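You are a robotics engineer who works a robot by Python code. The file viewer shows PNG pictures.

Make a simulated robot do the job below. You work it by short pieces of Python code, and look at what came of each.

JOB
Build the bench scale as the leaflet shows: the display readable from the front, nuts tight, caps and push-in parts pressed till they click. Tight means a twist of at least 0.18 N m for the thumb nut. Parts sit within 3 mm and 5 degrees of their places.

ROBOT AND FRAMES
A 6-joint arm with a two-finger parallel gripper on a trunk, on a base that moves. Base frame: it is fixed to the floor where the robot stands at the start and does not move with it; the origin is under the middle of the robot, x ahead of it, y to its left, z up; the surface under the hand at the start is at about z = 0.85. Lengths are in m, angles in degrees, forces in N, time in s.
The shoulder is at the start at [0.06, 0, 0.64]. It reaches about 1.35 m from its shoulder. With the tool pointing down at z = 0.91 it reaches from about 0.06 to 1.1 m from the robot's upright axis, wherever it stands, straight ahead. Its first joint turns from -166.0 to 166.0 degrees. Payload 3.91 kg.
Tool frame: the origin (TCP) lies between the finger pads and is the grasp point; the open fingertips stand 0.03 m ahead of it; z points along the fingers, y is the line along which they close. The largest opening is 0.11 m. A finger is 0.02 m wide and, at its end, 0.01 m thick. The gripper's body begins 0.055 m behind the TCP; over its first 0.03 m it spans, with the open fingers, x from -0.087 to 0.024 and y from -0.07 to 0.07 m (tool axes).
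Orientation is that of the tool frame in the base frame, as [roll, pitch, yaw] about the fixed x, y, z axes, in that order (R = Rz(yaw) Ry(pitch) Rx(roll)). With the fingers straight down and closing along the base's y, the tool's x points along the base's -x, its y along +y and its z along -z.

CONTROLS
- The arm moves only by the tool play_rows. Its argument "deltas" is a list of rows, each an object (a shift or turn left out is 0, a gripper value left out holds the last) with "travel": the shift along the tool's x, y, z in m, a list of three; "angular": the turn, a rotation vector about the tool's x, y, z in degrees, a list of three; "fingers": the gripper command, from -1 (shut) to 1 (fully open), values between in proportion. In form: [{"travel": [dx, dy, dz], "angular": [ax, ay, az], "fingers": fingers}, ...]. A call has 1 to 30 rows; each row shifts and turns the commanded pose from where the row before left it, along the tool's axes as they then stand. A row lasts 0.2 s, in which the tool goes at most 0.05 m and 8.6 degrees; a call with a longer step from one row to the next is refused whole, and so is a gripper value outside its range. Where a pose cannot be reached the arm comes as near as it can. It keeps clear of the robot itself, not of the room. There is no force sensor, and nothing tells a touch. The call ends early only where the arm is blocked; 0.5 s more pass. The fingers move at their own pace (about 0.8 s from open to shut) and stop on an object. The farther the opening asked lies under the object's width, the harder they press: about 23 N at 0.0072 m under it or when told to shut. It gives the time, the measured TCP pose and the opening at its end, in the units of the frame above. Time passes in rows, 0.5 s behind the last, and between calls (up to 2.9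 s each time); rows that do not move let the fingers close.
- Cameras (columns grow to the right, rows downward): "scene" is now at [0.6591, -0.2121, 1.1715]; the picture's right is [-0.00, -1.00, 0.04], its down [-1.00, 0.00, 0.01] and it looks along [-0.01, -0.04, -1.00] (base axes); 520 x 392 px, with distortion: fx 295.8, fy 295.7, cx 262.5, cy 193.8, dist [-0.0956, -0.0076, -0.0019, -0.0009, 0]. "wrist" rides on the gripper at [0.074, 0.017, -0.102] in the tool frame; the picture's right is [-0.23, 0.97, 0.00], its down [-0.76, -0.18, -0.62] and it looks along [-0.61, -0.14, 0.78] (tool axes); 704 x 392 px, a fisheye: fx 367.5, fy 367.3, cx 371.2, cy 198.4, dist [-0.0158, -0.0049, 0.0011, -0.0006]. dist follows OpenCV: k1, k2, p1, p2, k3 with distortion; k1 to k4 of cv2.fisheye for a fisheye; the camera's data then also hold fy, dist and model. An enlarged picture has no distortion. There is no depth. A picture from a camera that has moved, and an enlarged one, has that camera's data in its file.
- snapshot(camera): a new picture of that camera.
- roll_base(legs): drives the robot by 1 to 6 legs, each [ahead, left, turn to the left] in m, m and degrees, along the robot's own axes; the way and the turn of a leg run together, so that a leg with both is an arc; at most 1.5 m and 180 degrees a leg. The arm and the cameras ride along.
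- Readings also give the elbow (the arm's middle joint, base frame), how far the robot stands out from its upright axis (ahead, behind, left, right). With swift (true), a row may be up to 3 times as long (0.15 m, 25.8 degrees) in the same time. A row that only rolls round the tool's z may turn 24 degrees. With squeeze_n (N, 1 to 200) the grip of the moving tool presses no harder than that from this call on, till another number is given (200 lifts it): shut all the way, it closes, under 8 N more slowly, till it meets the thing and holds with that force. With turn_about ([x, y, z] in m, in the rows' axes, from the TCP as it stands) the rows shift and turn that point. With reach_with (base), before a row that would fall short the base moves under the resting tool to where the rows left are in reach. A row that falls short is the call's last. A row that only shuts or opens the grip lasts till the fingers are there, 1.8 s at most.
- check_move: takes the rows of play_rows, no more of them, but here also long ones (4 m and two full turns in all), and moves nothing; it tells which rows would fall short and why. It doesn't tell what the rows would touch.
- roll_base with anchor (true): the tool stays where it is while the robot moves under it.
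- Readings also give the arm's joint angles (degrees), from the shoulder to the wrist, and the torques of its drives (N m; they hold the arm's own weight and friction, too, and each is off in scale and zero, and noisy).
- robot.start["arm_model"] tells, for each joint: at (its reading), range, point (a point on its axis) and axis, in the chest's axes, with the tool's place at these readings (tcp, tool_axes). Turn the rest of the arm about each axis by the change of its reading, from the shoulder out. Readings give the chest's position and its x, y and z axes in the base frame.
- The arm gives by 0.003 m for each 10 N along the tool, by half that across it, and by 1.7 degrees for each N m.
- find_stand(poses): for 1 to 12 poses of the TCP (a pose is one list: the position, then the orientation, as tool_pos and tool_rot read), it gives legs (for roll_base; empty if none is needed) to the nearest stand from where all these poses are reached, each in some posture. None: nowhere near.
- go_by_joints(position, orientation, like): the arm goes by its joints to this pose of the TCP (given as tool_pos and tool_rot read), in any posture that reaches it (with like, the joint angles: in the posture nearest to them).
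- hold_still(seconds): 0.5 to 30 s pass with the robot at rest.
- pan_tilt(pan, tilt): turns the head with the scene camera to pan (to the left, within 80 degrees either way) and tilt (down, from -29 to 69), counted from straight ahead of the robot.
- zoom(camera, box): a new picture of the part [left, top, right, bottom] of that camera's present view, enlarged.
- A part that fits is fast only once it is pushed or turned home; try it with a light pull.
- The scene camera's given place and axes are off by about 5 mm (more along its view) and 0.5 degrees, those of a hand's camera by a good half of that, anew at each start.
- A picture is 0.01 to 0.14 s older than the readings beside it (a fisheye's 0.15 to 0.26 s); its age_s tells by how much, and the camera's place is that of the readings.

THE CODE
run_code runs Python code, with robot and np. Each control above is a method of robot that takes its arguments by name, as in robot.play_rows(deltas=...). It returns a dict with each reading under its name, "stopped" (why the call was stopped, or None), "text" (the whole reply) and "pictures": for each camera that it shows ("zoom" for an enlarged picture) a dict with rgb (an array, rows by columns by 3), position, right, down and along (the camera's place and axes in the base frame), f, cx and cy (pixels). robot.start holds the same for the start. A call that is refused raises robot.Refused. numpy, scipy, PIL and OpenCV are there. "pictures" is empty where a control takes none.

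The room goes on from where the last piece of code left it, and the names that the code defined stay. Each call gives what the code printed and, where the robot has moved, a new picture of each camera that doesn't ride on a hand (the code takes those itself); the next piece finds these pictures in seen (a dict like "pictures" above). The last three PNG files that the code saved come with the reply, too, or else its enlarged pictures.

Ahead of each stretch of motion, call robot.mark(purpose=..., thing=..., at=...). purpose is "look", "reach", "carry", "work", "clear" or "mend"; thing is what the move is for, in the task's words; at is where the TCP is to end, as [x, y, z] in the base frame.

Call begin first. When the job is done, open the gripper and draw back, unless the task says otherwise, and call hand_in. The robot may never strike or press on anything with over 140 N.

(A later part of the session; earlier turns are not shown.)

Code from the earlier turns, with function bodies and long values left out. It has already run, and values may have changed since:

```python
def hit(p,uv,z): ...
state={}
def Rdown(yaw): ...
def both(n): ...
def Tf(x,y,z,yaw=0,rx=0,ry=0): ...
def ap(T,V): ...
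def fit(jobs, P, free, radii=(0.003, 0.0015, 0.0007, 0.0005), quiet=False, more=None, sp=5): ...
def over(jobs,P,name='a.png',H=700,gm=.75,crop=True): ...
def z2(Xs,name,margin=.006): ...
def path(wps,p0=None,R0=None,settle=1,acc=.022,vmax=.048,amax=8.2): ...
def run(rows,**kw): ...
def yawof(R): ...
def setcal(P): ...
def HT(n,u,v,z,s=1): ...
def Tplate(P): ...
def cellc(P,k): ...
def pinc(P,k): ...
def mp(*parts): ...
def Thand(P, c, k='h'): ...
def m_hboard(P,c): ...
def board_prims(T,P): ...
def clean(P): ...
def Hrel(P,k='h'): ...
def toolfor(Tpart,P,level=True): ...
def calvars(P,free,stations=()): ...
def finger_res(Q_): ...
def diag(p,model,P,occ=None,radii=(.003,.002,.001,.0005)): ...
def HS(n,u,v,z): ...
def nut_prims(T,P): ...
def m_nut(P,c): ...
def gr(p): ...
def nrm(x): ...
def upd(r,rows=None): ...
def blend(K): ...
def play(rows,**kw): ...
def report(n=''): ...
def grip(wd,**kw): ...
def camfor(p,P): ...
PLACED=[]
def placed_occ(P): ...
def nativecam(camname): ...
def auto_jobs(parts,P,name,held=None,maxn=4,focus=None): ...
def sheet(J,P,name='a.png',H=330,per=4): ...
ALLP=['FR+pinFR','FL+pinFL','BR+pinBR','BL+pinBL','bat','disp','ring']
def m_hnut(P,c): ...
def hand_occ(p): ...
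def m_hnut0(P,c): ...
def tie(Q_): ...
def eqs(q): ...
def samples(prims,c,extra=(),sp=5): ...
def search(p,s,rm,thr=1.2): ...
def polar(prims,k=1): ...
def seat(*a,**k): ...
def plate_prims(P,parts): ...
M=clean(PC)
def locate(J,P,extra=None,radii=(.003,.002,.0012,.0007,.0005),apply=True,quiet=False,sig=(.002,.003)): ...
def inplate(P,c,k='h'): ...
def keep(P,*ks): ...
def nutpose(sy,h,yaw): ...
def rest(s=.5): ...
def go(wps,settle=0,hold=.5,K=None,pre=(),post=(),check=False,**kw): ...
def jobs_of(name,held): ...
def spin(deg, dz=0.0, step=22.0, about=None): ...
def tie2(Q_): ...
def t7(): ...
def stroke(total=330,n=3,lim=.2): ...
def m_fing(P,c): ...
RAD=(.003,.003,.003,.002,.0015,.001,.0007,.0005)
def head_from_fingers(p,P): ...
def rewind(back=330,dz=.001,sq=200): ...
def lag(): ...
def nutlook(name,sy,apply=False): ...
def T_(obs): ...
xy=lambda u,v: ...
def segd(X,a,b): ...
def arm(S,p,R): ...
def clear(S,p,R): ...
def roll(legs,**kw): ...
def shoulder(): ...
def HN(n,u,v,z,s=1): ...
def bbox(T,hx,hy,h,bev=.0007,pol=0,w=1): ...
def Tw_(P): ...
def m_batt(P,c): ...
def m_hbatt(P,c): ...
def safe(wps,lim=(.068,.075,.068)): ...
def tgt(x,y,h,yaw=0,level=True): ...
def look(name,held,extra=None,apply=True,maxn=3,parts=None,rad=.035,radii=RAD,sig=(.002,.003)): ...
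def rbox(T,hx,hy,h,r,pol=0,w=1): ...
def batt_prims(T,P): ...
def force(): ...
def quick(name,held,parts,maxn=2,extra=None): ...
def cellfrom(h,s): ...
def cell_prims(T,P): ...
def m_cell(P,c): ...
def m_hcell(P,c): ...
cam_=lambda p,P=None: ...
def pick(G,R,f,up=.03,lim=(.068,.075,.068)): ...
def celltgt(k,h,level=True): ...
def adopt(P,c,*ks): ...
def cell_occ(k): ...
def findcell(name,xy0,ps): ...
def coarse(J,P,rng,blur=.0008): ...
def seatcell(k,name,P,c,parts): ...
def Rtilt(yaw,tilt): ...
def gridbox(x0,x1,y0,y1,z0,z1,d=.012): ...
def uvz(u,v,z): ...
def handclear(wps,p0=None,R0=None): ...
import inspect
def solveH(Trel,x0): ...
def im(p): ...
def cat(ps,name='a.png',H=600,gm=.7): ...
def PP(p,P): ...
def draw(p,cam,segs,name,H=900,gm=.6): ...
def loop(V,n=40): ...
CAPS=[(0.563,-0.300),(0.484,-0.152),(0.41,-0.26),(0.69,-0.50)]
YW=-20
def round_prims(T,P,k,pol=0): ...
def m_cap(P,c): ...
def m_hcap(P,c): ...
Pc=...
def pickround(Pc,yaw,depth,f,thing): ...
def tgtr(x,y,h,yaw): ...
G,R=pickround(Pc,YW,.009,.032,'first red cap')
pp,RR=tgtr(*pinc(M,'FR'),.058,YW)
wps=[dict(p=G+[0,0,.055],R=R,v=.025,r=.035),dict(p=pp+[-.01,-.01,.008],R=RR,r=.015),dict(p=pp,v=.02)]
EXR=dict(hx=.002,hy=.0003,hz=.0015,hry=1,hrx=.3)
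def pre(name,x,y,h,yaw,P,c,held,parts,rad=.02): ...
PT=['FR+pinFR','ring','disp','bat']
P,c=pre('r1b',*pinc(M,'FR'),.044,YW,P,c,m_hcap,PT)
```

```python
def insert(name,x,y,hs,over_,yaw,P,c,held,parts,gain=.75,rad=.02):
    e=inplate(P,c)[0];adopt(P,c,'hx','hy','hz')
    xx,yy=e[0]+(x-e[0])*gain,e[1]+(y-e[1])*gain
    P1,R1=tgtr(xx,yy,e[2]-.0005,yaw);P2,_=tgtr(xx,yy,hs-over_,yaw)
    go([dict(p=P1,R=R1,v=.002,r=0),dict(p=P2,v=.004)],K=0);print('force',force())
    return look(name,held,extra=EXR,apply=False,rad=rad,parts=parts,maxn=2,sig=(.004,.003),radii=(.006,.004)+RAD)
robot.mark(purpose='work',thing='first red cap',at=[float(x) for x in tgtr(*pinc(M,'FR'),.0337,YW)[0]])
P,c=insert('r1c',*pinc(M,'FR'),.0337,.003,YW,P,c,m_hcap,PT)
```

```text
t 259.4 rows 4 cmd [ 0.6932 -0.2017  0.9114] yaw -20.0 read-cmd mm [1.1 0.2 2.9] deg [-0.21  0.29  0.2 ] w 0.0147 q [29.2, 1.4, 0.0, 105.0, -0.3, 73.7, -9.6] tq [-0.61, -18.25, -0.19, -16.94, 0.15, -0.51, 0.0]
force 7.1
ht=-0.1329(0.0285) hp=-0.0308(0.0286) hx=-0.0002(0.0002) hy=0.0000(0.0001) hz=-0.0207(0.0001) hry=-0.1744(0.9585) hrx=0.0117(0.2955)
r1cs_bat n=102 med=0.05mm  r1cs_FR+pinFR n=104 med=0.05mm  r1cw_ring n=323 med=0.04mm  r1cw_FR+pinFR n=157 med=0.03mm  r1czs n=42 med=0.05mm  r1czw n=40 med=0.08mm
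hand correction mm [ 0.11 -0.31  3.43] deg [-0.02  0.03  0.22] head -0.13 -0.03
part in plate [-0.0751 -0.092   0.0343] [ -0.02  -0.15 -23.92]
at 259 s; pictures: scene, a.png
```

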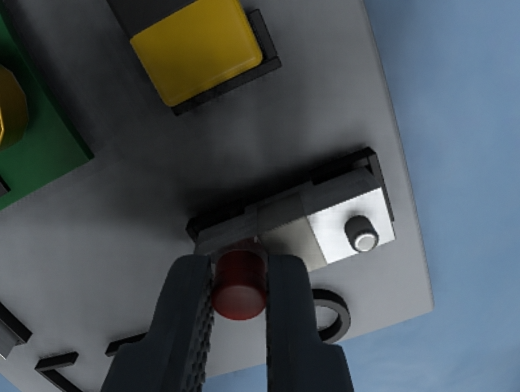

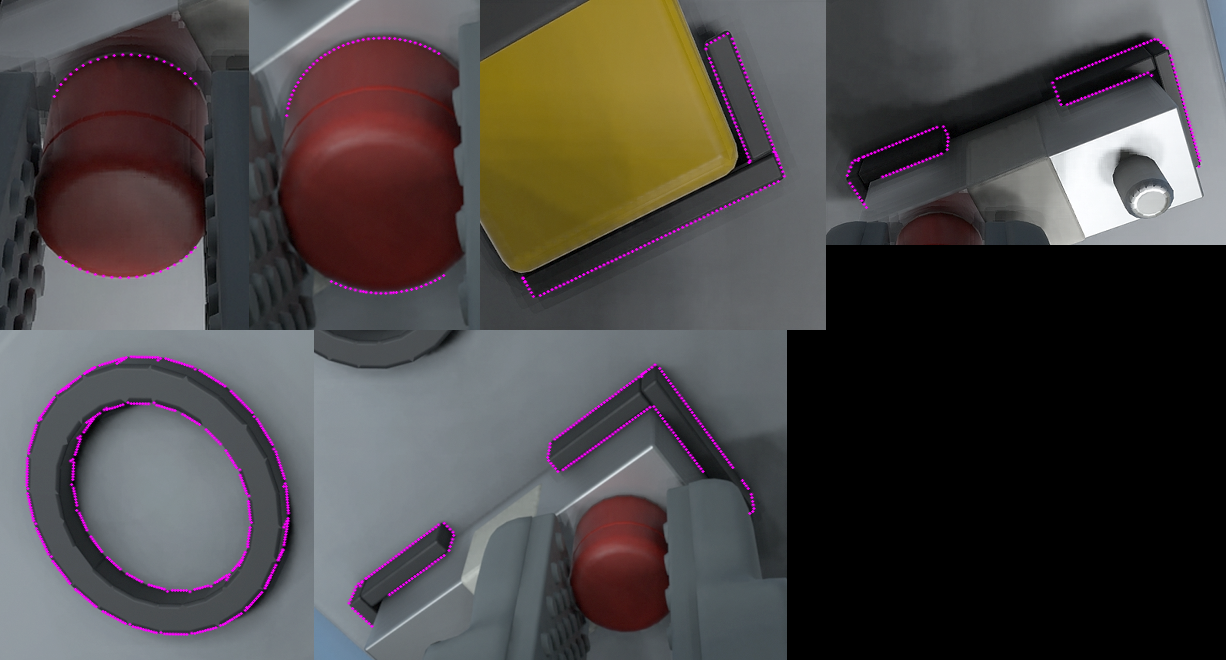

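```python
def meas(name,held,parts,rad=.02):
    return look(name,held,extra=EXR,apply=False,rad=rad,parts=parts,maxn=2,sig=(.006,.004),radii=(.008,.006,.004)+RAD)
pcmd=state['p'].copy()
go([dict(p=pcmd-[0,0,.006],v=.003)],K=0);print('force',force())
P,c=meas('r1d',m_hcap,PT)
go([dict(p=pcmd+[0,0,.0065],v=.006)],K=0);print('force',force())
P,c=meas('r1e',m_hcap,PT)
```

```text
t 260.9 rows 3 cmd [ 0.6932 -0.2017  0.9054] yaw -20.0 read-cmd mm [0.3 0.  6.9] deg [-0.47  0.17  0.1 ] w 0.0144 q [29.2, 1.4, 0.0, 105.2, -0.4, 73.2, -9.5] tq [-0.33, -13.73, 0.23, -11.38, 0.37, -0.26, -0.05]
force 15.9
ht=-0.1286(0.0302) hp=-0.0282(0.0309) hx=-0.0004(0.0002) hy=0.0000(0.0001) hz=-0.0181(0.0001) hry=-0.1971(0.9549) hrx=0.0077(0.2962)
r1ds_bat n=99 med=0.04mm  r1ds_FR+pinFR n=96 med=0.08mm  r1dw_ring n=314 med=0.03mm  r1dw_FR+pinFR n=154 med=0.04mm  r1dzs n=40 med=0.05mm  r1dzw n=41 med=0.09mm
hand correction mm [ 0.28 -0.39  6.81] deg [-0.08  0.    0.24] head -0.13 -0.03
part in plate [-0.0751 -0.0921  0.0342] [ -0.07  -0.22 -23.91]
t 262.5 rows 3 cmd [ 0.6932 -0.2017  0.9179] yaw -20.0 read-cmd mm [ 0.5 -0.8 -0.5] deg [-0.12  0.26  0.2 ] w 0.0144 q [29.3, 1.3, 0.0, 104.8, -0.2, 73.9, -9.7] tq [1.31, -23.61, -0.07, -20.56, -0.11, -0.24, -0.02]
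force -0.8
ht=-0.1277(0.0282) hp=-0.0372(0.0282) hx=-0.0003(0.0002) hy=0.0000(0.0001) hz=-0.0181(0.0001) hry=-0.1850(0.9579) hrx=0.0138(0.2963)
r1es_bat n=104 med=0.03mm  r1es_FR+pinFR n=110 med=0.05mm  r1ew_ring n=342 med=0.04mm  r1ew_FR+pinFR n=164 med=0.03mm  r1ezs n=40 med=0.04mm  r1ezw n=41 med=0.08mm
hand correction mm [ 0.26 -1.04 -1.17] deg [-0.01  0.05  0.21] head -0.13 -0.04
part in plate [-0.0752 -0.0927  0.0388] [ -0.01  -0.14 -23.94]
at 263 s; pictures: scene, a.png
```

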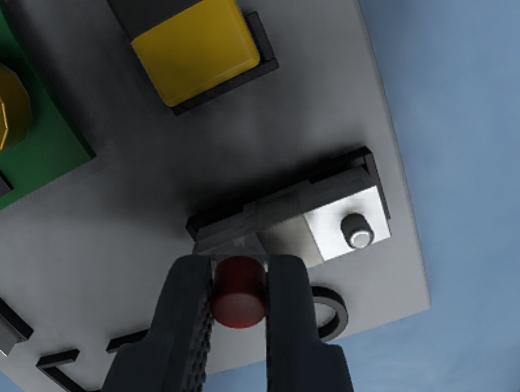

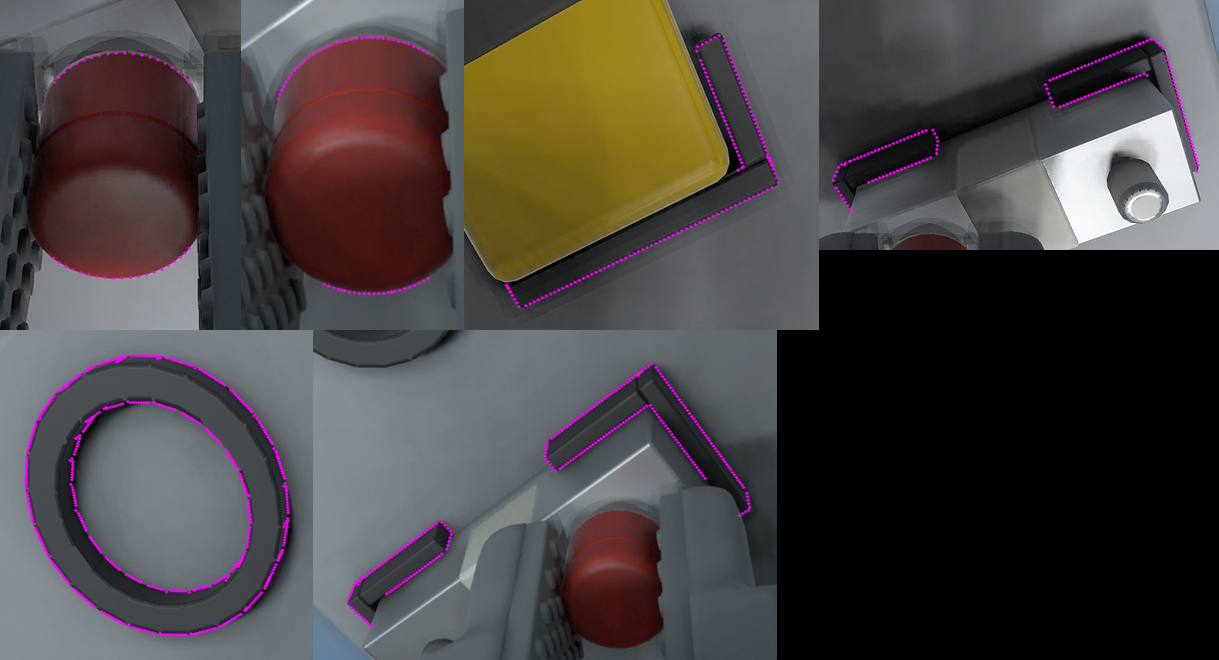

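```python
robot.mark(purpose='mend',thing='first red cap',at=[float(pcmd[0]),float(pcmd[1]),.9107])
go([dict(p=[pcmd[0],pcmd[1],.9255],v=.006,r=0),dict(p=[pcmd[0],pcmd[1],.9107],v=.005)],K=0);print('force',force())
keep(P,'hx','hy','hz')
P,c=meas('r1f',m_hcap,PT)
```

```text
t 264.3 rows 5 cmd [ 0.6932 -0.2017  0.9107] yaw -20.0 read-cmd mm [1.1 0.1 2. ] deg [-0.21  0.29  0.2 ] w 0.0144 q [29.3, 1.4, 0.0, 105.0, -0.3, 73.5, -9.6] tq [0.46, -20.5, -0.16, -18.33, -0.04, -0.47, -0.11]
force 3.9
ht=-0.1157(0.0295) hp=-0.0432(0.0299) hx=-0.0003(0.0002) hy=0.0001(0.0001) hz=-0.0181(0.0001) hry=-0.1517(0.9586) hrx=0.0010(0.2962)
r1fs_bat n=102 med=0.02mm  r1fs_FR+pinFR n=105 med=0.05mm  r1fw_ring n=323 med=0.04mm  r1fw_FR+pinFR n=158 med=0.04mm  r1fzs n=40 med=0.04mm  r1fzw n=38 med=0.07mm
hand correction mm [ 0.5  -0.83  2.51] deg [-0.04  0.07  0.2 ] head -0.12 -0.04
part in plate [-0.0749 -0.0925  0.0353] [ -0.06  -0.1  -23.94]
at 264 s; pictures: scene, a.png
```

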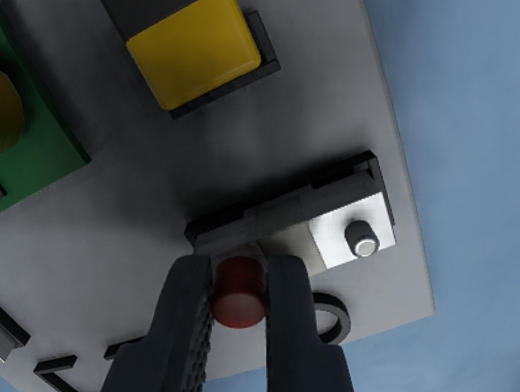

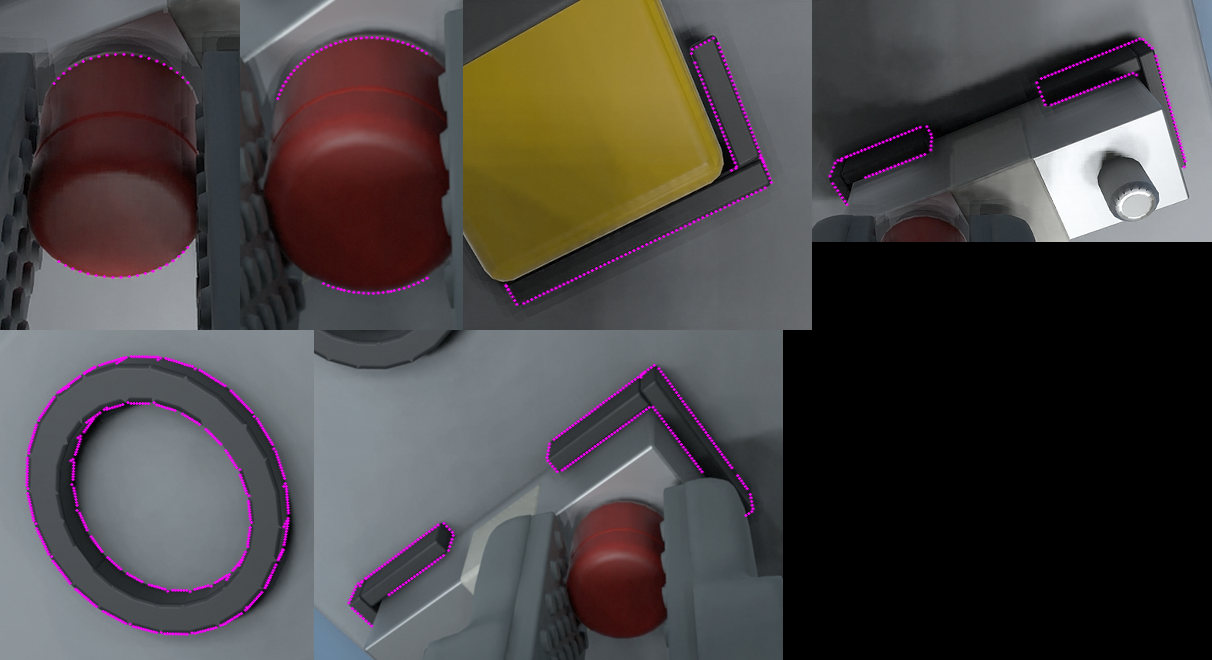

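```python
robot.mark(purpose='work',thing='first red cap',at=[float(pcmd[0]),float(pcmd[1]),.912])
go([dict(p=[pcmd[0],pcmd[1],.9065],v=.002)],K=0);print('force',force())
P,c=meas('r1g',m_hcap,PT)
print(c['tp'])
```

```text
t 265.7 rows 3 cmd [ 0.6932 -0.2017  0.9065] yaw -20.0 read-cmd mm [ 1.6 -0.8  5.1] deg [-0.31  0.32  0.2 ] w 0.0144 q [29.2, 1.5, 0.0, 105.2, -0.4, 73.4, -9.4] tq [-0.09, -14.82, 0.33, -14.48, 0.26, -0.57, -0.06]
force 12.3
ht=-0.1250(0.0297) hp=-0.0384(0.0294) hx=-0.0004(0.0002) hy=0.0001(0.0001) hz=-0.0180(0.0001) hry=-0.1667(0.9573) hrx=-0.0015(0.2962)
r1gs_bat n=102 med=0.03mm  r1gs_FR+pinFR n=101 med=0.07mm  r1gw_ring n=319 med=0.04mm  r1gw_FR+pinFR n=154 med=0.03mm  r1gzs n=40 med=0.04mm  r1gzw n=38 med=0.08mm
hand correction mm [ 0.29 -0.45  5.67] deg [-0.06  0.05  0.17] head -0.13 -0.04
part in plate [-0.0751 -0.0921  0.0343] [ -0.07  -0.14 -23.97]
[ 0.6935 -0.2022  0.9122]
at 266 s; pictures: scene, a.png
```

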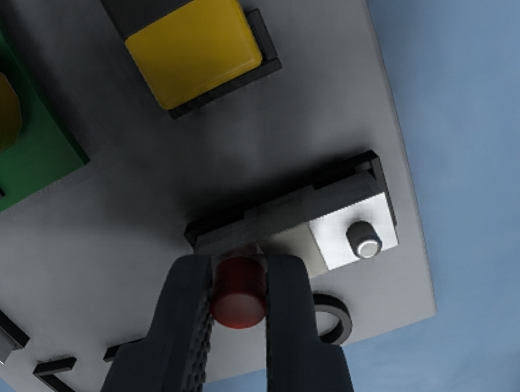

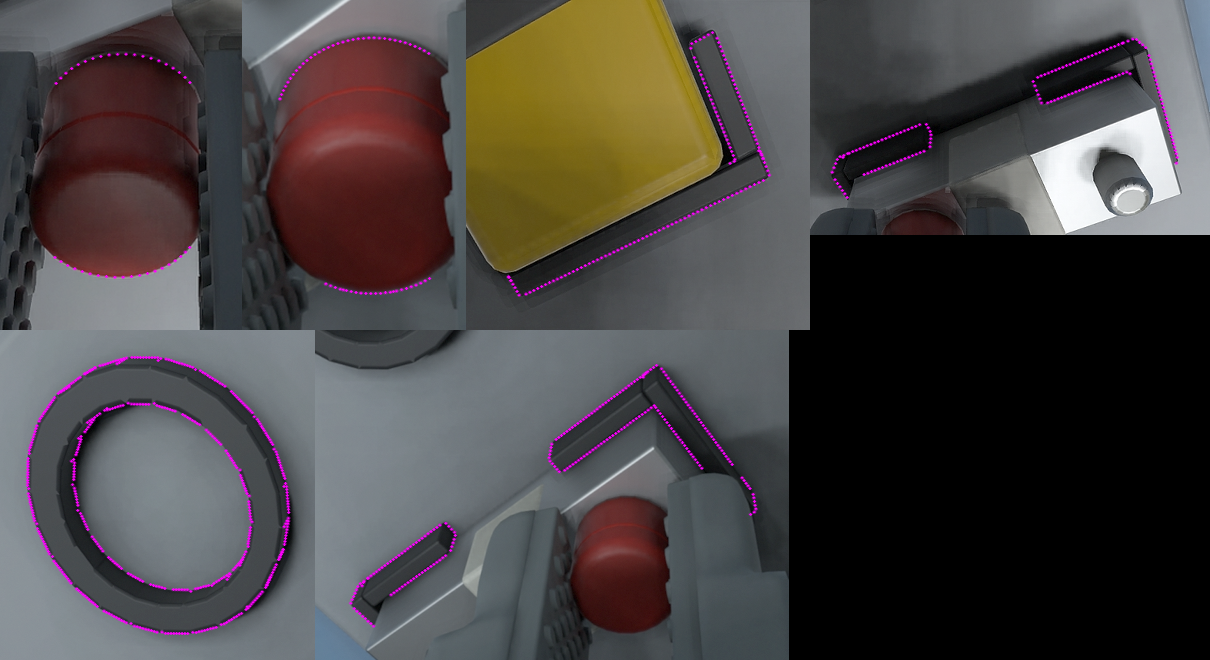

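```python
go([dict(p=[pcmd[0],pcmd[1],.9151],v=.003)],K=0);print('force',force())
P,c=meas('r1h',m_hcap,PT)
print(c['tp'])
```

```text
t 267.0 rows 3 cmd [ 0.6932 -0.2017  0.9151] yaw -20.0 read-cmd mm [ 1.6 -0.8 -3.5] deg [-0.27  0.42  0.3 ] w 0.0144 q [29.2, 1.3, 0.0, 105.2, -0.4, 73.5, -9.5] tq [-0.13, -27.39, -0.24, -23.46, 0.54, -0.42, 0.0]
force -6.7
ht=-0.1203(0.0290) hp=-0.0552(0.0302) hx=-0.0004(0.0002) hy=0.0001(0.0002) hz=-0.0180(0.0001) hry=-0.1554(0.9589) hrx=0.0005(0.2963)
r1hs_bat n=108 med=0.03mm  r1hs_FR+pinFR n=111 med=0.07mm  r1hw_ring n=343 med=0.04mm  r1hw_FR+pinFR n=157 med=0.04mm  r1hzs n=40 med=0.04mm  r1hzw n=38 med=0.09mm
hand correction mm [ 0.25 -0.49 -2.94] deg [-0.04  0.07  0.27] head -0.12 -0.06
part in plate [-0.0752 -0.0921  0.0343] [ -0.06  -0.11 -23.88]
[ 0.6934 -0.2022  0.9122]
at 267 s; pictures: scene, a.png
```

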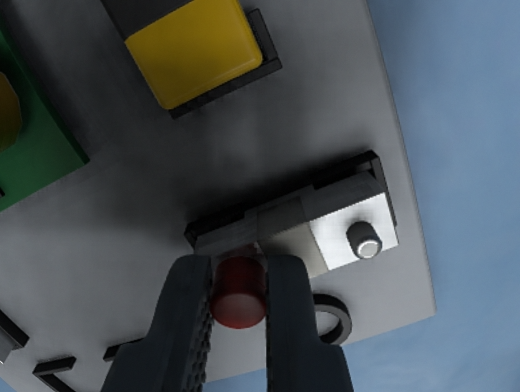

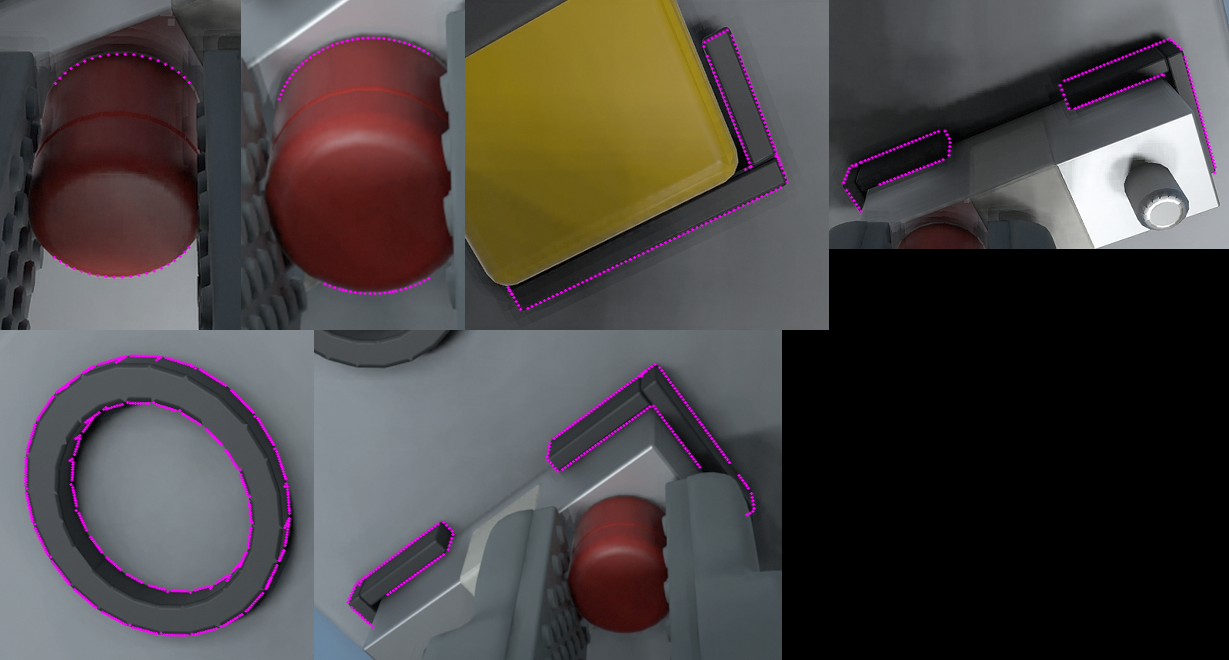

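```python
def round_occ(x,y,h,k):
    return lambda P:round_prims(Tplate(P)@Tf(x,y,h,0),P,k)
def findround(name,xy0,k,model,z0=None,free=None):
    z0=z0 or .8497+M[k+'H']
    a,b=z2([[*xy0,z0-M[k+'H']/2]],name+'z',.027);Jc=[(a,model),(b,model)]
    Pc=dict(M,x=xy0[0],y=xy0[1],z=z0,yaw=0);Pc=coarse(Jc,Pc,dict(x=(.014,.002),y=(.014,.002)))
    Pc=clean(fit(Jc,Pc,dict(dict(x=.003,y=.003,z=.002,ht=.05,hp=.1),**(free or {})),radii=(.003,.002,.0015,.001,.0007,.0005)))
    over(Jc,Pc,H=400);return Pc
def leave(thing,nxt,xy1,yaw,w=.03,f=.034,zh=.94,mid=None,up=.035):
    p0=state['p'].copy();H1=np.array([*xy1,zh])
    d=H1-p0;d[2]=0;n=np.linalg.norm(d);d/=n
    wps=[dict(p=p0+[0,0,up],R=state['R'],v=.025,r=.025)]+(mid or [])+[dict(p=H1-d*.02+[0,0,.012],R=Rdown(yaw),f=f,r=.02),dict(p=H1,v=.025)]
    handclear(wps);safe(wps)
    robot.mark(purpose='clear',thing=thing,at=[float(x) for x in p0+[0,0,up]])
    grip(w)
    robot.mark(purpose='reach',thing=nxt,at=[float(x) for x in H1])
    go(wps)
PLACED.append(round_occ(*pinc(M,'FR'),.0343,'r'))
leave('first red cap','second red cap',CAPS[1],YW)
Pc=findround('r2',CAPS[1],'r',m_cap)
```

```text
8 {'fing/table': 54}
clearance mm [227. 443. 217.]
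t 267.9 grip cmd [ 0.6932 -0.2017  0.9151] yaw -20.0 read-cmd mm [1.4 1.2 1.1] deg [0.29 0.21 0.3 ] w 0.0296 q [29.3, 1.4, 0.0, 104.9, 0.1, 73.9, -9.8] tq [1.27, -23.73, -0.25, -19.62, 0.04, -0.16, -0.08]
t 270.7 rows 8 cmd [ 0.484 -0.152  0.94 ] yaw -20.0 read-cmd mm [-0.4  1.9  0.8] deg [ 0.06 -0.13  0.3 ] w 0.0335 q [38.1, -19.0, 0.0, 121.0, 0.2, 77.9, -18.6] tq [0.71, -4.07, 0.34, -21.0, -0.03, -0.02, -0.03]
x=0.4844(0.0001) y=-0.1536(0.0001) z=0.8633(0.0003) ht=-0.1182(0.0473) hp=-0.0026(0.0285)
r2zs n=76 med=0.04mm  r2zw n=88 med=0.05mm
at 271 s; pictures: scene, a.png
```

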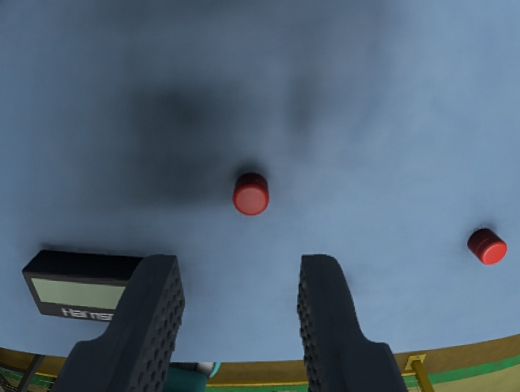

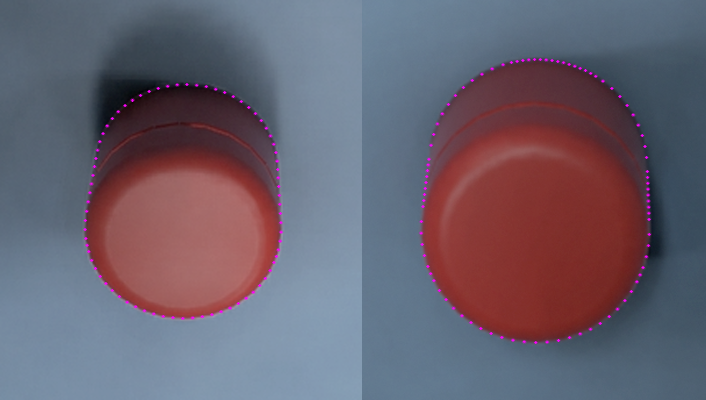

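```python
sc=seen['scene'];
a0,b0=both('r2v')
print('R3',hit(cam_(b0),np.array([489,251.]),.8635))
def carry(G,R,x,y,h,yaw,thing,up=.06,mid=None,zc=None):
    pp,RR=tgtr(x,y,h,yaw);d=pp-G;d[2]=0;d/=np.linalg.norm(d)
    wps=[dict(p=G+[0,0,up],R=R,v=.025,r=.035)]+(mid or [])+[dict(p=pp-d*.012+[0,0,.018],R=RR,r=.015),dict(p=pp,v=.012)]
    handclear(wps);safe(wps)
    robot.mark(purpose='carry',thing=thing,at=[float(x) for x in pp])
    go(wps);globals()['tq0']=np.array(state['tq'])
G,R=pickround(Pc,YW,.009,.032,'second red cap')
carry(G,R,*pinc(M,'FL'),.047,YW,'second red cap')
PT=['FL+pinFL','disp','ring','BL+pinBL']
P,c=look('r2a',m_hcap,extra=EXR,apply=False,rad=.02,parts=PT);print(pinc(M,'FL'))
```

```text
R3 [ 0.414  -0.2591  0.8635]
clearance mm [225. 494. 267.]
t 272.1 rows 4 cmd [ 0.4844 -0.1536  0.8843] yaw -20.0 read-cmd mm [ 0.5 -1.   0.7] deg [ 0.09 -0.03 -0.4 ] w 0.0318 q [38.4, -17.7, 0.0, 126.0, 0.2, 71.6, -18.3] tq [0.65, -5.54, 0.05, -20.0, -0.05, -0.21, -0.01]
t 272.6 grip cmd [ 0.4844 -0.1536  0.8843] yaw -20.0 read-cmd mm [ 0.4 -0.9  0.7] deg [ 0.09 -0.03 -0.4 ] w 0.0153 q [38.4, -17.7, 0.0, 126.0, 0.2, 71.6, -18.3] tq [0.92, -5.06, -0.29, -19.89, -0.11, -0.04, -0.04]
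10 {'fing/table': 23}
clearance mm [225. 462. 240.]
t 275.6 rows 10 cmd [ 0.6829 -0.0583  0.9279] yaw -20.0 read-cmd mm [ 1.  -0.3 -0.8] deg [ 0.07  0.19 -0.2 ] w 0.0153 q [16.5, -5.2, 0.0, 110.6, 0.0, 74.7, 3.6] tq [0.67, -17.19, -0.02, -20.53, -0.09, -0.15, -0.13]
ht=-0.3465(0.0294) hp=0.0346(0.0161) hx=-0.0006(0.0002) hy=-0.0000(0.0001) hz=-0.0196(0.0001) hry=-0.1712(0.9712) hrx=0.0014(0.2962)
r2as_FL+pinFL n=129 med=0.20mm  r2as_disp n=193 med=0.10mm  r2aw_FL+pinFL n=176 med=0.02mm  r2aw_disp n=333 med=0.06mm  r2aw_ring n=207 med=0.06mm  r2azs n=43 med=0.09mm  r2azw n=45 med=0.07mm
hand correction mm [-0.7  -0.5  -1.22] deg [ 0.02  0.07 -0.25] head -0.35 0.03
part in plate [-0.076   0.0517  0.047 ] [ -0.    -0.04 -24.45]
(-0.075, 0.05199999999999999)
at 276 s; pictures: scene, a.png
```

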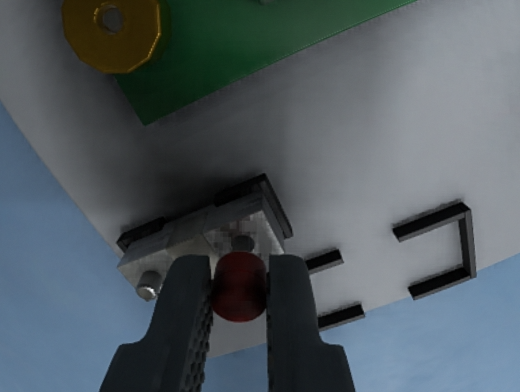

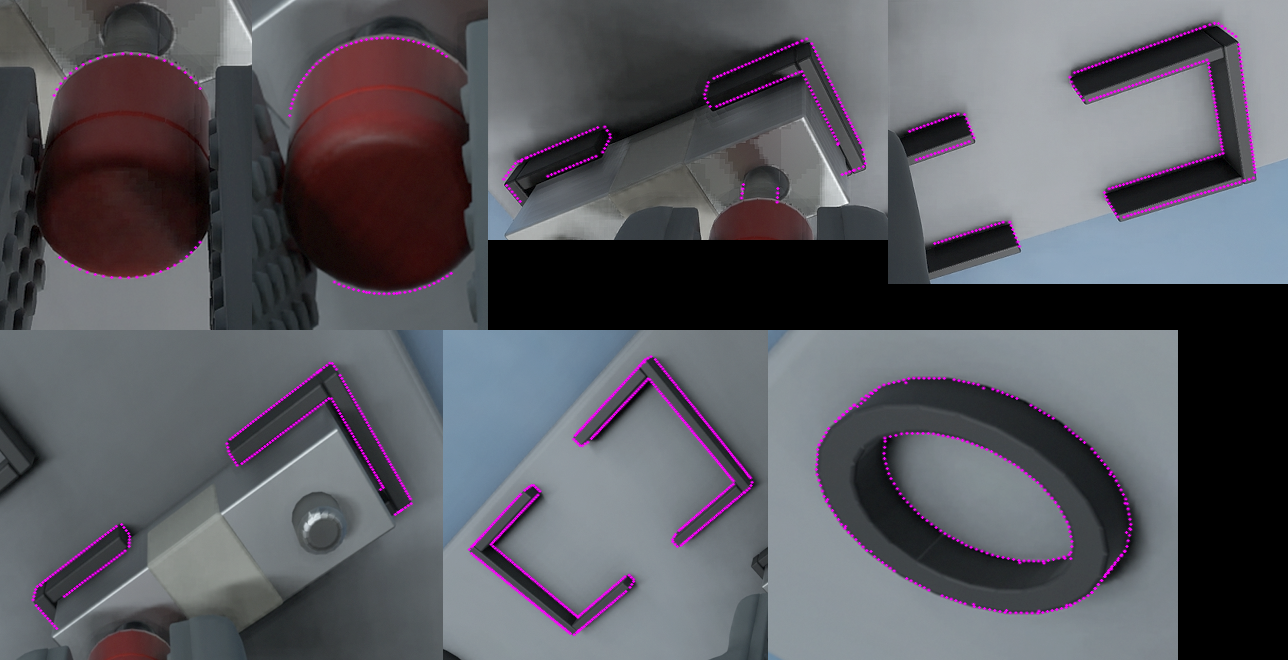

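```python
M['ht']=-.15
P,c=look('r2b',m_hcap,extra=EXR,apply=False,rad=.02,parts=PT,radii=(.004,.003,.003,.003,.002,.002,.0015,.001,.0007,.0005))
```

```text
ht=-0.3485(0.0291) hp=0.0348(0.0161) hx=-0.0006(0.0002) hy=-0.0000(0.0001) hz=-0.0196(0.0001) hry=-0.1722(0.9711) hrx=0.0020(0.2961)
r2bs_FL+pinFL n=129 med=0.19mm  r2bs_disp n=193 med=0.11mm  r2bw_FL+pinFL n=176 med=0.02mm  r2bw_disp n=333 med=0.06mm  r2bw_ring n=207 med=0.07mm  r2bzs n=43 med=0.08mm  r2bzw n=45 med=0.07mm
hand correction mm [-0.69 -0.5  -1.23] deg [ 0.02  0.07 -0.25] head -0.35 0.03
part in plate [-0.076   0.0517  0.047 ] [ -0.    -0.04 -24.45]
at 276 s; pictures: a.png
```

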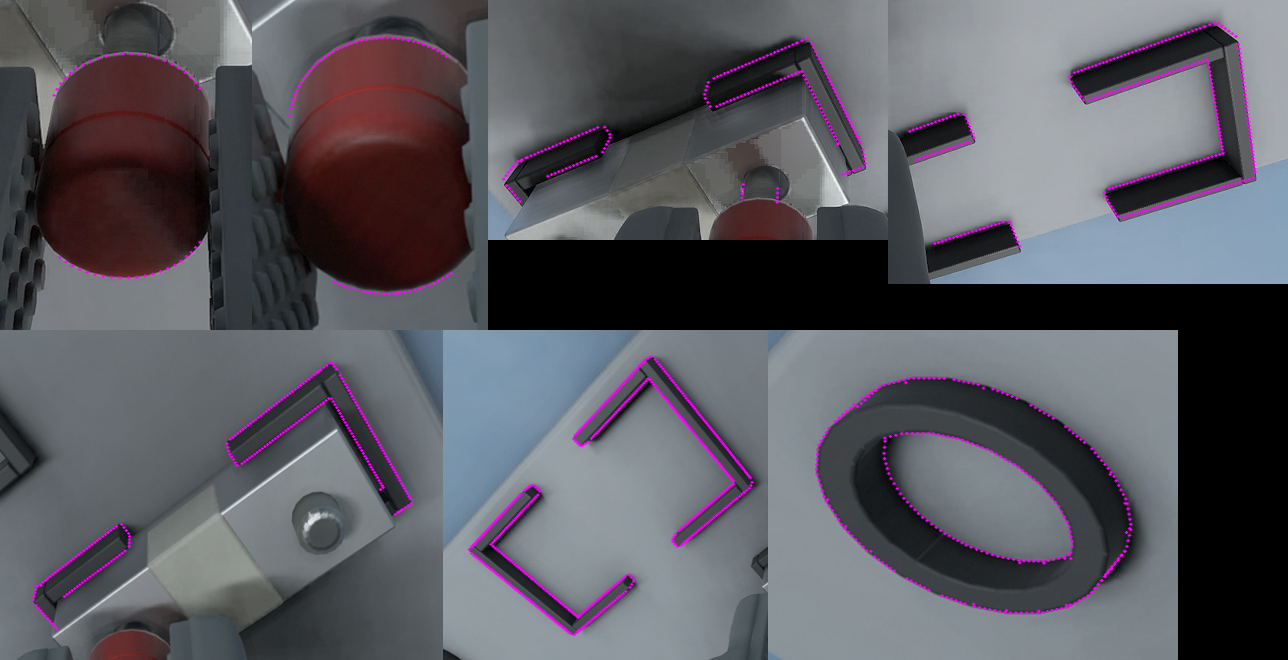

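```python
def press(name,x,y,hs,yaw,P,c,held,parts,thing,over_=.0053,gain=.85,rad=.02,tol=.0005):
    e=inplate(P,c)[0];adopt(P,c,'hx','hy','hz')
    xx,yy=e[0]+(x-e[0])*gain,e[1]+(y-e[1])*gain
    P1,R1=tgtr(xx,yy,e[2]-.002,yaw);P2,_=tgtr(xx,yy,hs-over_,yaw)
    robot.mark(purpose='work',thing=thing,at=[float(v) for v in tgtr(x,y,hs,yaw)[0]])
    go([dict(p=P1,R=R1,v=.003,r=0),dict(p=P2,v=.004)],K=0);print('force',force())
    P,c=meas(name,held,parts,rad);e=inplate(P,c)[0]
    assert abs(e[2]-hs)<tol,'not home'
    keep(P,'hx','hy','hz')
    p=state['p'].copy();p[2]=c['tp'][2]+.0026
    go([dict(p=p,v=.003)],K=0);print('pull force',force())
    P,c=meas(name+'p',held,parts,rad);e=inplate(P,c)[0]
    assert abs(e[2]-hs)<tol,'came off'
    return P,c
P,c=press('r2c',*pinc(M,'FL'),.0342,YW,P,c,m_hcap,PT,'second red cap')
```

```text
t 277.5 rows 5 cmd [ 0.6833 -0.0586  0.9083] yaw -20.0 read-cmd mm [-0.1  0.3  6.7] deg [-0.09  0.03  0.3 ] w 0.0153 q [16.4, -4.8, 0.0, 111.6, -0.1, 73.2, 3.2] tq [0.46, -7.79, 0.08, -15.09, 0.01, -1.76, -0.12]
force 13.9
ht=-0.3851(0.0325) hp=0.0314(0.0204) hx=-0.0008(0.0002) hy=0.0000(0.0001) hz=-0.0194(0.0002) hry=-0.1928(0.9660) hrx=0.0031(0.2958)
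r2cs_FL+pinFL n=113 med=0.17mm  r2cs_disp n=166 med=0.15mm  r2cw_FL+pinFL n=165 med=0.04mm  r2cw_disp n=319 med=0.04mm  r2czs n=44 med=0.10mm  r2czw n=41 med=0.08mm
hand correction mm [0.15 0.05 5.54] deg [-0.07  0.15  0.16] head -0.39 0.03
part in plate [-0.0752  0.052   0.0346] [ -0.11  -0.07 -23.98]
t 279.0 rows 3 cmd [ 0.6833 -0.0586  0.9165] yaw -20.0 read-cmd mm [ 0.1  0.3 -1.4] deg [0.04 0.41 0.3 ] w 0.0153 q [16.4, -4.8, 0.0, 111.6, 0.0, 73.5, 3.2] tq [0.57, -19.37, -0.76, -26.74, -0.15, -2.28, -0.06]
pull force -7.9
ht=-0.3461(0.0318) hp=0.0148(0.0183) hx=-0.0007(0.0002) hy=0.0000(0.0001) hz=-0.0195(0.0002) hry=-0.1722(0.9662) hrx=0.0027(0.2955)
r2cps_FL+pinFL n=118 med=0.20mm  r2cps_disp n=180 med=0.10mm  r2cpw_FL+pinFL n=173 med=0.07mm  r2cpw_disp n=333 med=0.05mm  r2cpzs n=44 med=0.10mm  r2cpzw n=42 med=0.07mm
hand correction mm [ 0.06 -0.02 -2.35] deg [0.05 0.16 0.18] head -0.35 0.01
part in plate [-0.0752  0.052   0.0347] [ -0.01  -0.   -23.97]
Traceback (most recent call last):
  File "code121", line 16, in <module>
    P,c=press('r2c',*pinc(M,'FL'),.0342,YW,P,c,m_hcap,PT,'second red cap')
        ~~~~~^^^^^^^^^^^^^^^^^^^^^^^^^^^^^^^^^^^^^^^^^^^^^^^^^^^^^^^^^^^^^
  File "code121", line 14, in press
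    assert abs(e[2]-hs)<tol,'came off'
           ^^^^^^^^^^^^^^^^
AssertionError: came off
at 279 s; pictures: scene, a.png
```

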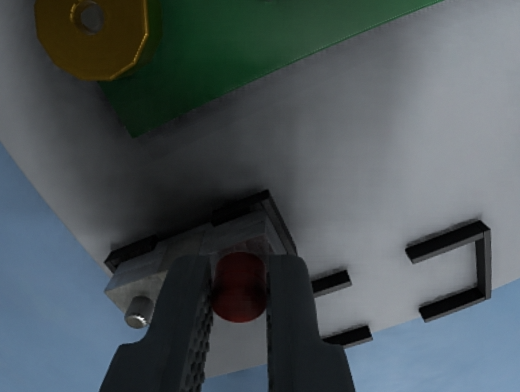

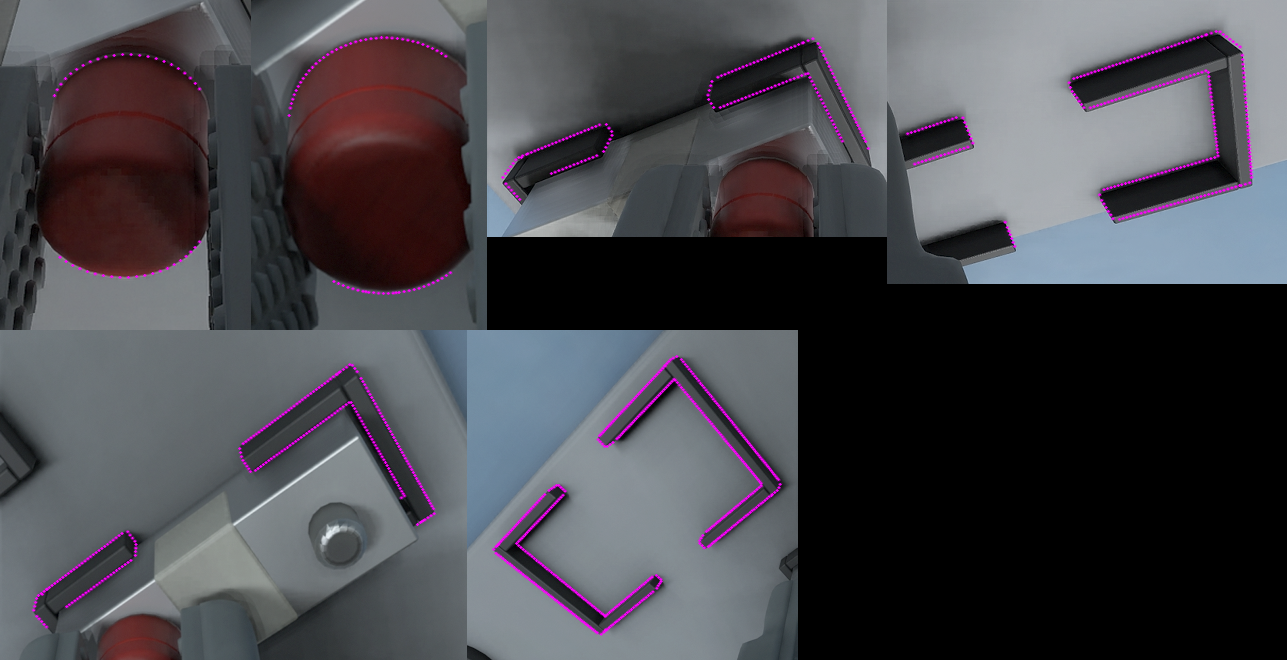

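```python
def press(name,x,y,hs,yaw,P,c,held,parts,thing,over_=.0053,gain=.85,rad=.02,tol=.0008):
    e=inplate(P,c)[0];adopt(P,c,'hx','hy','hz')
    xx,yy=e[0]+(x-e[0])*gain,e[1]+(y-e[1])*gain
    P1,R1=tgtr(xx,yy,e[2]-.002,yaw);P2,_=tgtr(xx,yy,hs-over_,yaw)
    robot.mark(purpose='work',thing=thing,at=[float(v) for v in tgtr(x,y,hs,yaw)[0]])
    go([dict(p=P1,R=R1,v=.003,r=0),dict(p=P2,v=.004)],K=0);print('force',force())
    P,c=meas(name,held,parts,rad);e=inplate(P,c)[0];globals()['LAST']=(P,c)
    assert abs(e[2]-hs)<tol,'not home'
    keep(P,'hx','hy','hz')
    p=state['p'].copy();p[2]=c['tp'][2]+.0028
    go([dict(p=p,v=.003)],K=0);print('pull force',force())
    P,c=meas(name+'p',held,parts,rad);e2=inplate(P,c)[0];globals()['LAST']=(P,c)
    assert abs(e2[2]-e[2])<.0004,'came off'
    return P,c
PLACED.append(round_occ(*pinc(M,'FL'),.0343,'r'))
CAPS[2]=(.414,-.2591)
leave('second red cap','third red cap',CAPS[2],YW)
Pc=findround('r3',CAPS[2],'r',m_cap)
```

```text
10 {'body/leaf': 32, 'fing/table': 57}
clearance mm [106. 463. 241.]
t 279.5 grip cmd [ 0.6833 -0.0586  0.9165] yaw -20.0 read-cmd mm [ 3.3 -0.1  1.2] deg [-0.06  0.13  0.3 ] w 0.0304 q [16.4, -4.9, 0.0, 111.3, 0.0, 73.5, 3.2] tq [0.87, -18.34, -0.32, -20.09, -0.02, -0.19, -0.07]
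t 282.6 rows 10 cmd [ 0.414  -0.2591  0.94  ] yaw -20.0 read-cmd mm [ 3.9 -1.4  1.1] deg [0.07 0.19 0.3 ] w 0.034 q [55.1, -15.5, 0.0, 118.3, 0.0, 77.1, -35.6] tq [0.49, -7.39, 0.06, -20.6, -0.05, -0.14, -0.03]
x=0.4074(0.0001) y=-0.2615(0.0001) z=0.8645(0.0003) ht=-0.3557(0.0481) hp=-0.0251(0.0310)
r3zs n=76 med=0.11mm  r3zw n=117 med=0.09mm
at 283 s; pictures: scene, a.png
```

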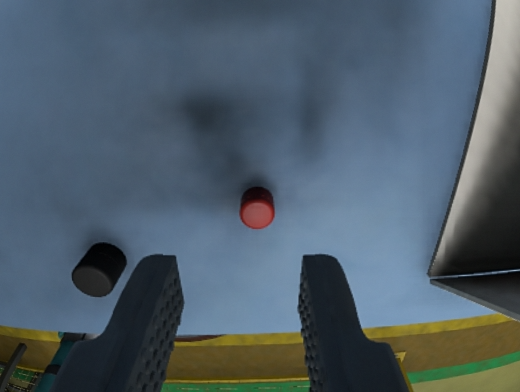

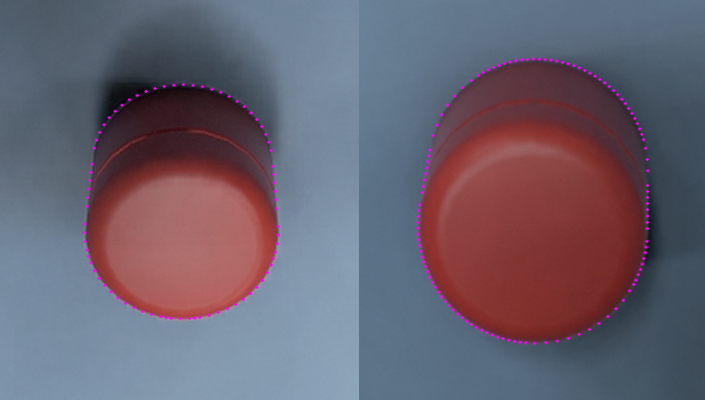

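```python
Pc=findround('r3b',(.4074,-.2615),'r',m_cap,free=dict(ht=.4))
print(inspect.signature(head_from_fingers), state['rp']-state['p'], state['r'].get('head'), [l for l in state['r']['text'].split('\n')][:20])
a0,b0=both('r3v');print('K4',hit(cam_(b0),np.array([93,276.]),.870))
```

```text
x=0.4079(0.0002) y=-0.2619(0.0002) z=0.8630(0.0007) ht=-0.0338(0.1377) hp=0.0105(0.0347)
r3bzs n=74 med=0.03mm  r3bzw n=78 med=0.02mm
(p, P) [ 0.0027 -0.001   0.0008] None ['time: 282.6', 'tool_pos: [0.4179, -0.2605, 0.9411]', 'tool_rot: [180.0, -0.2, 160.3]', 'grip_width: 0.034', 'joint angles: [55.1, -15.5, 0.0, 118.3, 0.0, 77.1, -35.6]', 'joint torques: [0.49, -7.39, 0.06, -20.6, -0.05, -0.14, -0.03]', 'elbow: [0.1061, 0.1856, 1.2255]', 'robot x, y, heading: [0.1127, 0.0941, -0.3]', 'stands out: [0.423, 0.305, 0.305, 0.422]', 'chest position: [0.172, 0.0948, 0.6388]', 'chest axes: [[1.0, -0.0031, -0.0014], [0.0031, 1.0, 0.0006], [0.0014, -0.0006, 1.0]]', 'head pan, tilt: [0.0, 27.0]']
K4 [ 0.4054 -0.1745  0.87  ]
at 283 s; pictures: a.png
```

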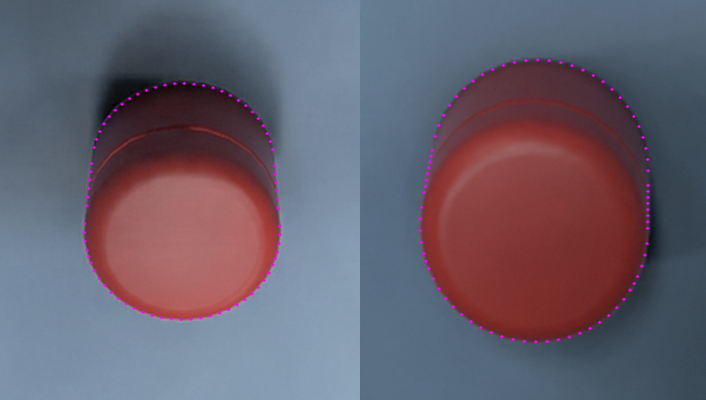

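```python
M['ht']=-.08
Pc['z']=.8633
G,R=pickround(Pc,YW,.009,.032,'third red cap')
off=state['rp']-state['p'];state['p']=state['p']+off*[.7,.7,0];G=state['p'].copy()
carry(G,R,*pinc(M,'BL'),.047,YW,'third red cap',up=.07,mid=[dict(p=[.72,-.10,.965],r=.05)])
PT=['BL+pinBL','FL+pinFL','BR+pinBR','disp']
P,c=look('r3a',m_hcap,extra=EXR,apply=False,rad=.02,parts=PT,radii=(.004,)+RAD);print(pinc(M,'BL'))
```

```text
clearance mm [ 99. 491. 259.]
t 284.0 rows 4 cmd [ 0.4079 -0.2619  0.8843] yaw -20.0 read-cmd mm [ 1.1 -1.3  2.3] deg [0.07 0.19 0.3 ] w 0.0322 q [56.2, -14.6, 0.0, 123.5, -0.1, 71.2, -36.6] tq [0.33, -8.22, -0.04, -19.81, 0.01, -0.13, -0.02]
t 284.7 grip cmd [ 0.4079 -0.2619  0.8843] yaw -20.0 read-cmd mm [ 0.8 -0.   1.6] deg [-0.07 -0.19  0.3 ] w 0.015 q [56.3, -14.8, 0.0, 123.6, 0.2, 70.9, -36.8] tq [1.16, -8.21, -0.01, -20.28, 0.12, -0.18, -0.09]
15 {'body/leaf': 28, 'head/leaf': 66, 'fing/table': 25, 'fing/leaf': 66}
clearance mm [ 99. 435. 186.]
t 288.8 rows 15 cmd [ 0.8325 -0.0474  0.9279] yaw -20.0 read-cmd mm [0.3 1.3 3.2] deg [-0.07 -0.19  0.3 ] w 0.015 q [11.9, 8.0, 0.0, 95.4, 0.0, 76.1, 7.6] tq [1.03, -30.29, -0.16, -20.48, -0.06, -0.14, -0.02]
ht=-0.1245(0.0514) hp=0.0077(0.0254) hx=0.0004(0.0002) hy=0.0000(0.0001) hz=-0.0216(0.0002) hry=-0.2145(0.9499) hrx=0.0007(0.2957)
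r3as_BL+pinBL n=124 med=0.05mm  r3aw_BL+pinBL n=176 med=0.02mm  r3aw_BR+pinBR n=265 med=0.04mm  r3azs n=43 med=0.06mm  r3azw n=41 med=0.09mm
hand correction mm [ 0.51 -1.    1.01] deg [-0.02 -0.03  0.12] head -0.12 0.01
part in plate [0.076  0.0512 0.0483] [ -0.01  -0.31 -23.94]
(0.075, 0.05199999999999999)
at 289 s; pictures: scene, a.png
```

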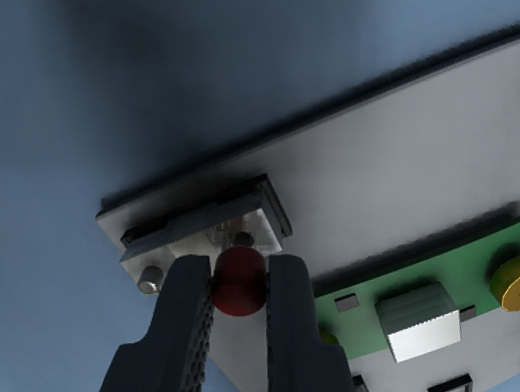

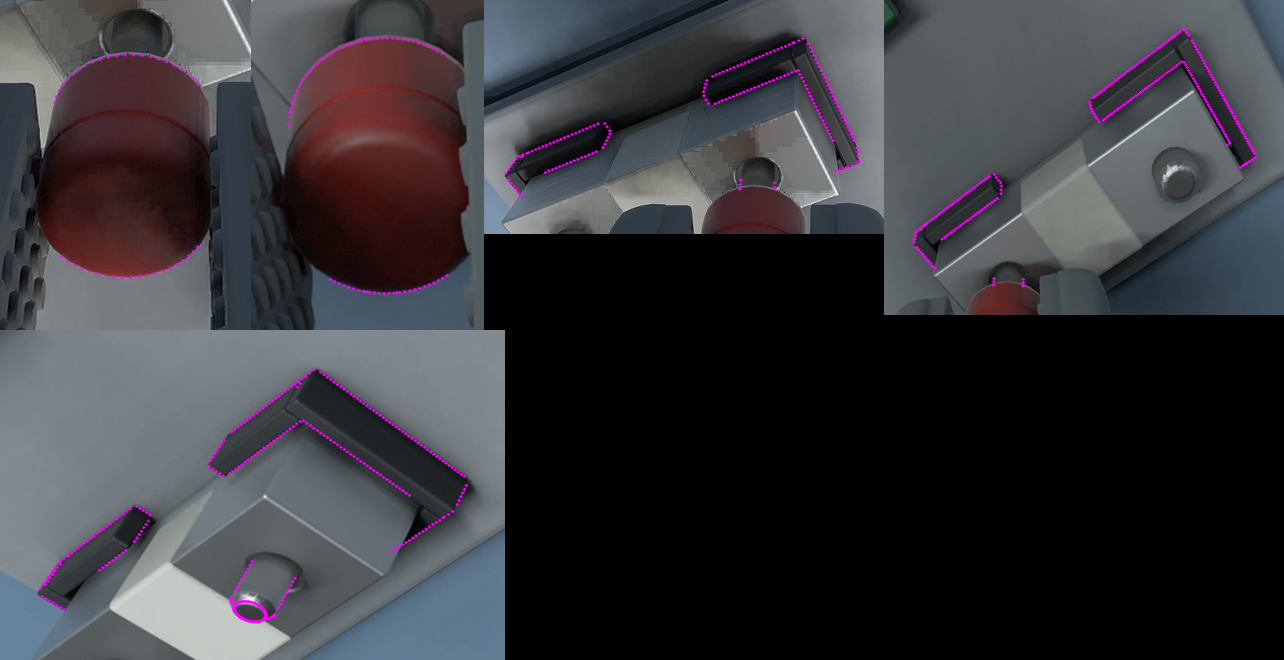

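```python
P,c=press('r3c',*pinc(M,'BL'),.0342,YW,P,c,m_hcap,PT,'third red cap')
```

```text
t 290.8 rows 6 cmd [ 0.8322 -0.0474  0.9104] yaw -20.0 read-cmd mm [0.6 0.9 5.2] deg [ 0.08 -0.35 -0.2 ] w 0.015 q [11.9, 8.3, 0.0, 96.7, 0.0, 74.6, 8.2] tq [1.01, -20.82, -0.18, -13.18, -0.35, 0.08, -0.03]
force 13.8
ht=-0.1175(0.0613) hp=-0.0078(0.0284) hx=0.0005(0.0002) hy=-0.0000(0.0001) hz=-0.0216(0.0002) hry=-0.1237(0.9534) hrx=-0.0151(0.2952)
r3cs_BL+pinBL n=112 med=0.04mm  r3cw_BL+pinBL n=165 med=0.03mm  r3cw_BR+pinBR n=258 med=0.04mm  r3czs n=43 med=0.06mm  r3czw n=44 med=0.08mm
hand correction mm [-0.18  0.08  5.34] deg [ 0.03 -0.07 -0.26] head -0.12 -0.01
part in plate [0.075  0.0519 0.0342] [  0.04  -0.18 -24.41]
t 292.3 rows 3 cmd [ 0.8322 -0.0474  0.9186] yaw -20.0 read-cmd mm [ 0.6  0.8 -3. ] deg [-0.09  0.03 -0.1 ] w 0.015 q [11.9, 8.2, 0.0, 96.7, 0.0, 74.7, 8.2] tq [1.34, -35.71, -0.52, -24.02, -0.18, -0.29, -0.08]
pull force -7.4
ht=-0.1273(0.0597) hp=-0.0095(0.0277) hx=0.0005(0.0002) hy=0.0000(0.0001) hz=-0.0216(0.0002) hry=-0.1451(0.9532) hrx=0.0053(0.2950)
r3cps_BL+pinBL n=120 med=0.04mm  r3cpw_BL+pinBL n=174 med=0.02mm  r3cpw_BR+pinBR n=263 med=0.05mm  r3cpzs n=43 med=0.06mm  r3cpzw n=43 med=0.09mm
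hand correction mm [-0.21  0.01 -2.86] deg [ 0.05 -0.01 -0.29] head -0.13 -0.01
part in plate [0.075  0.0519 0.0342] [  0.06  -0.14 -24.44]
at 292 s; pictures: scene, a.png
```

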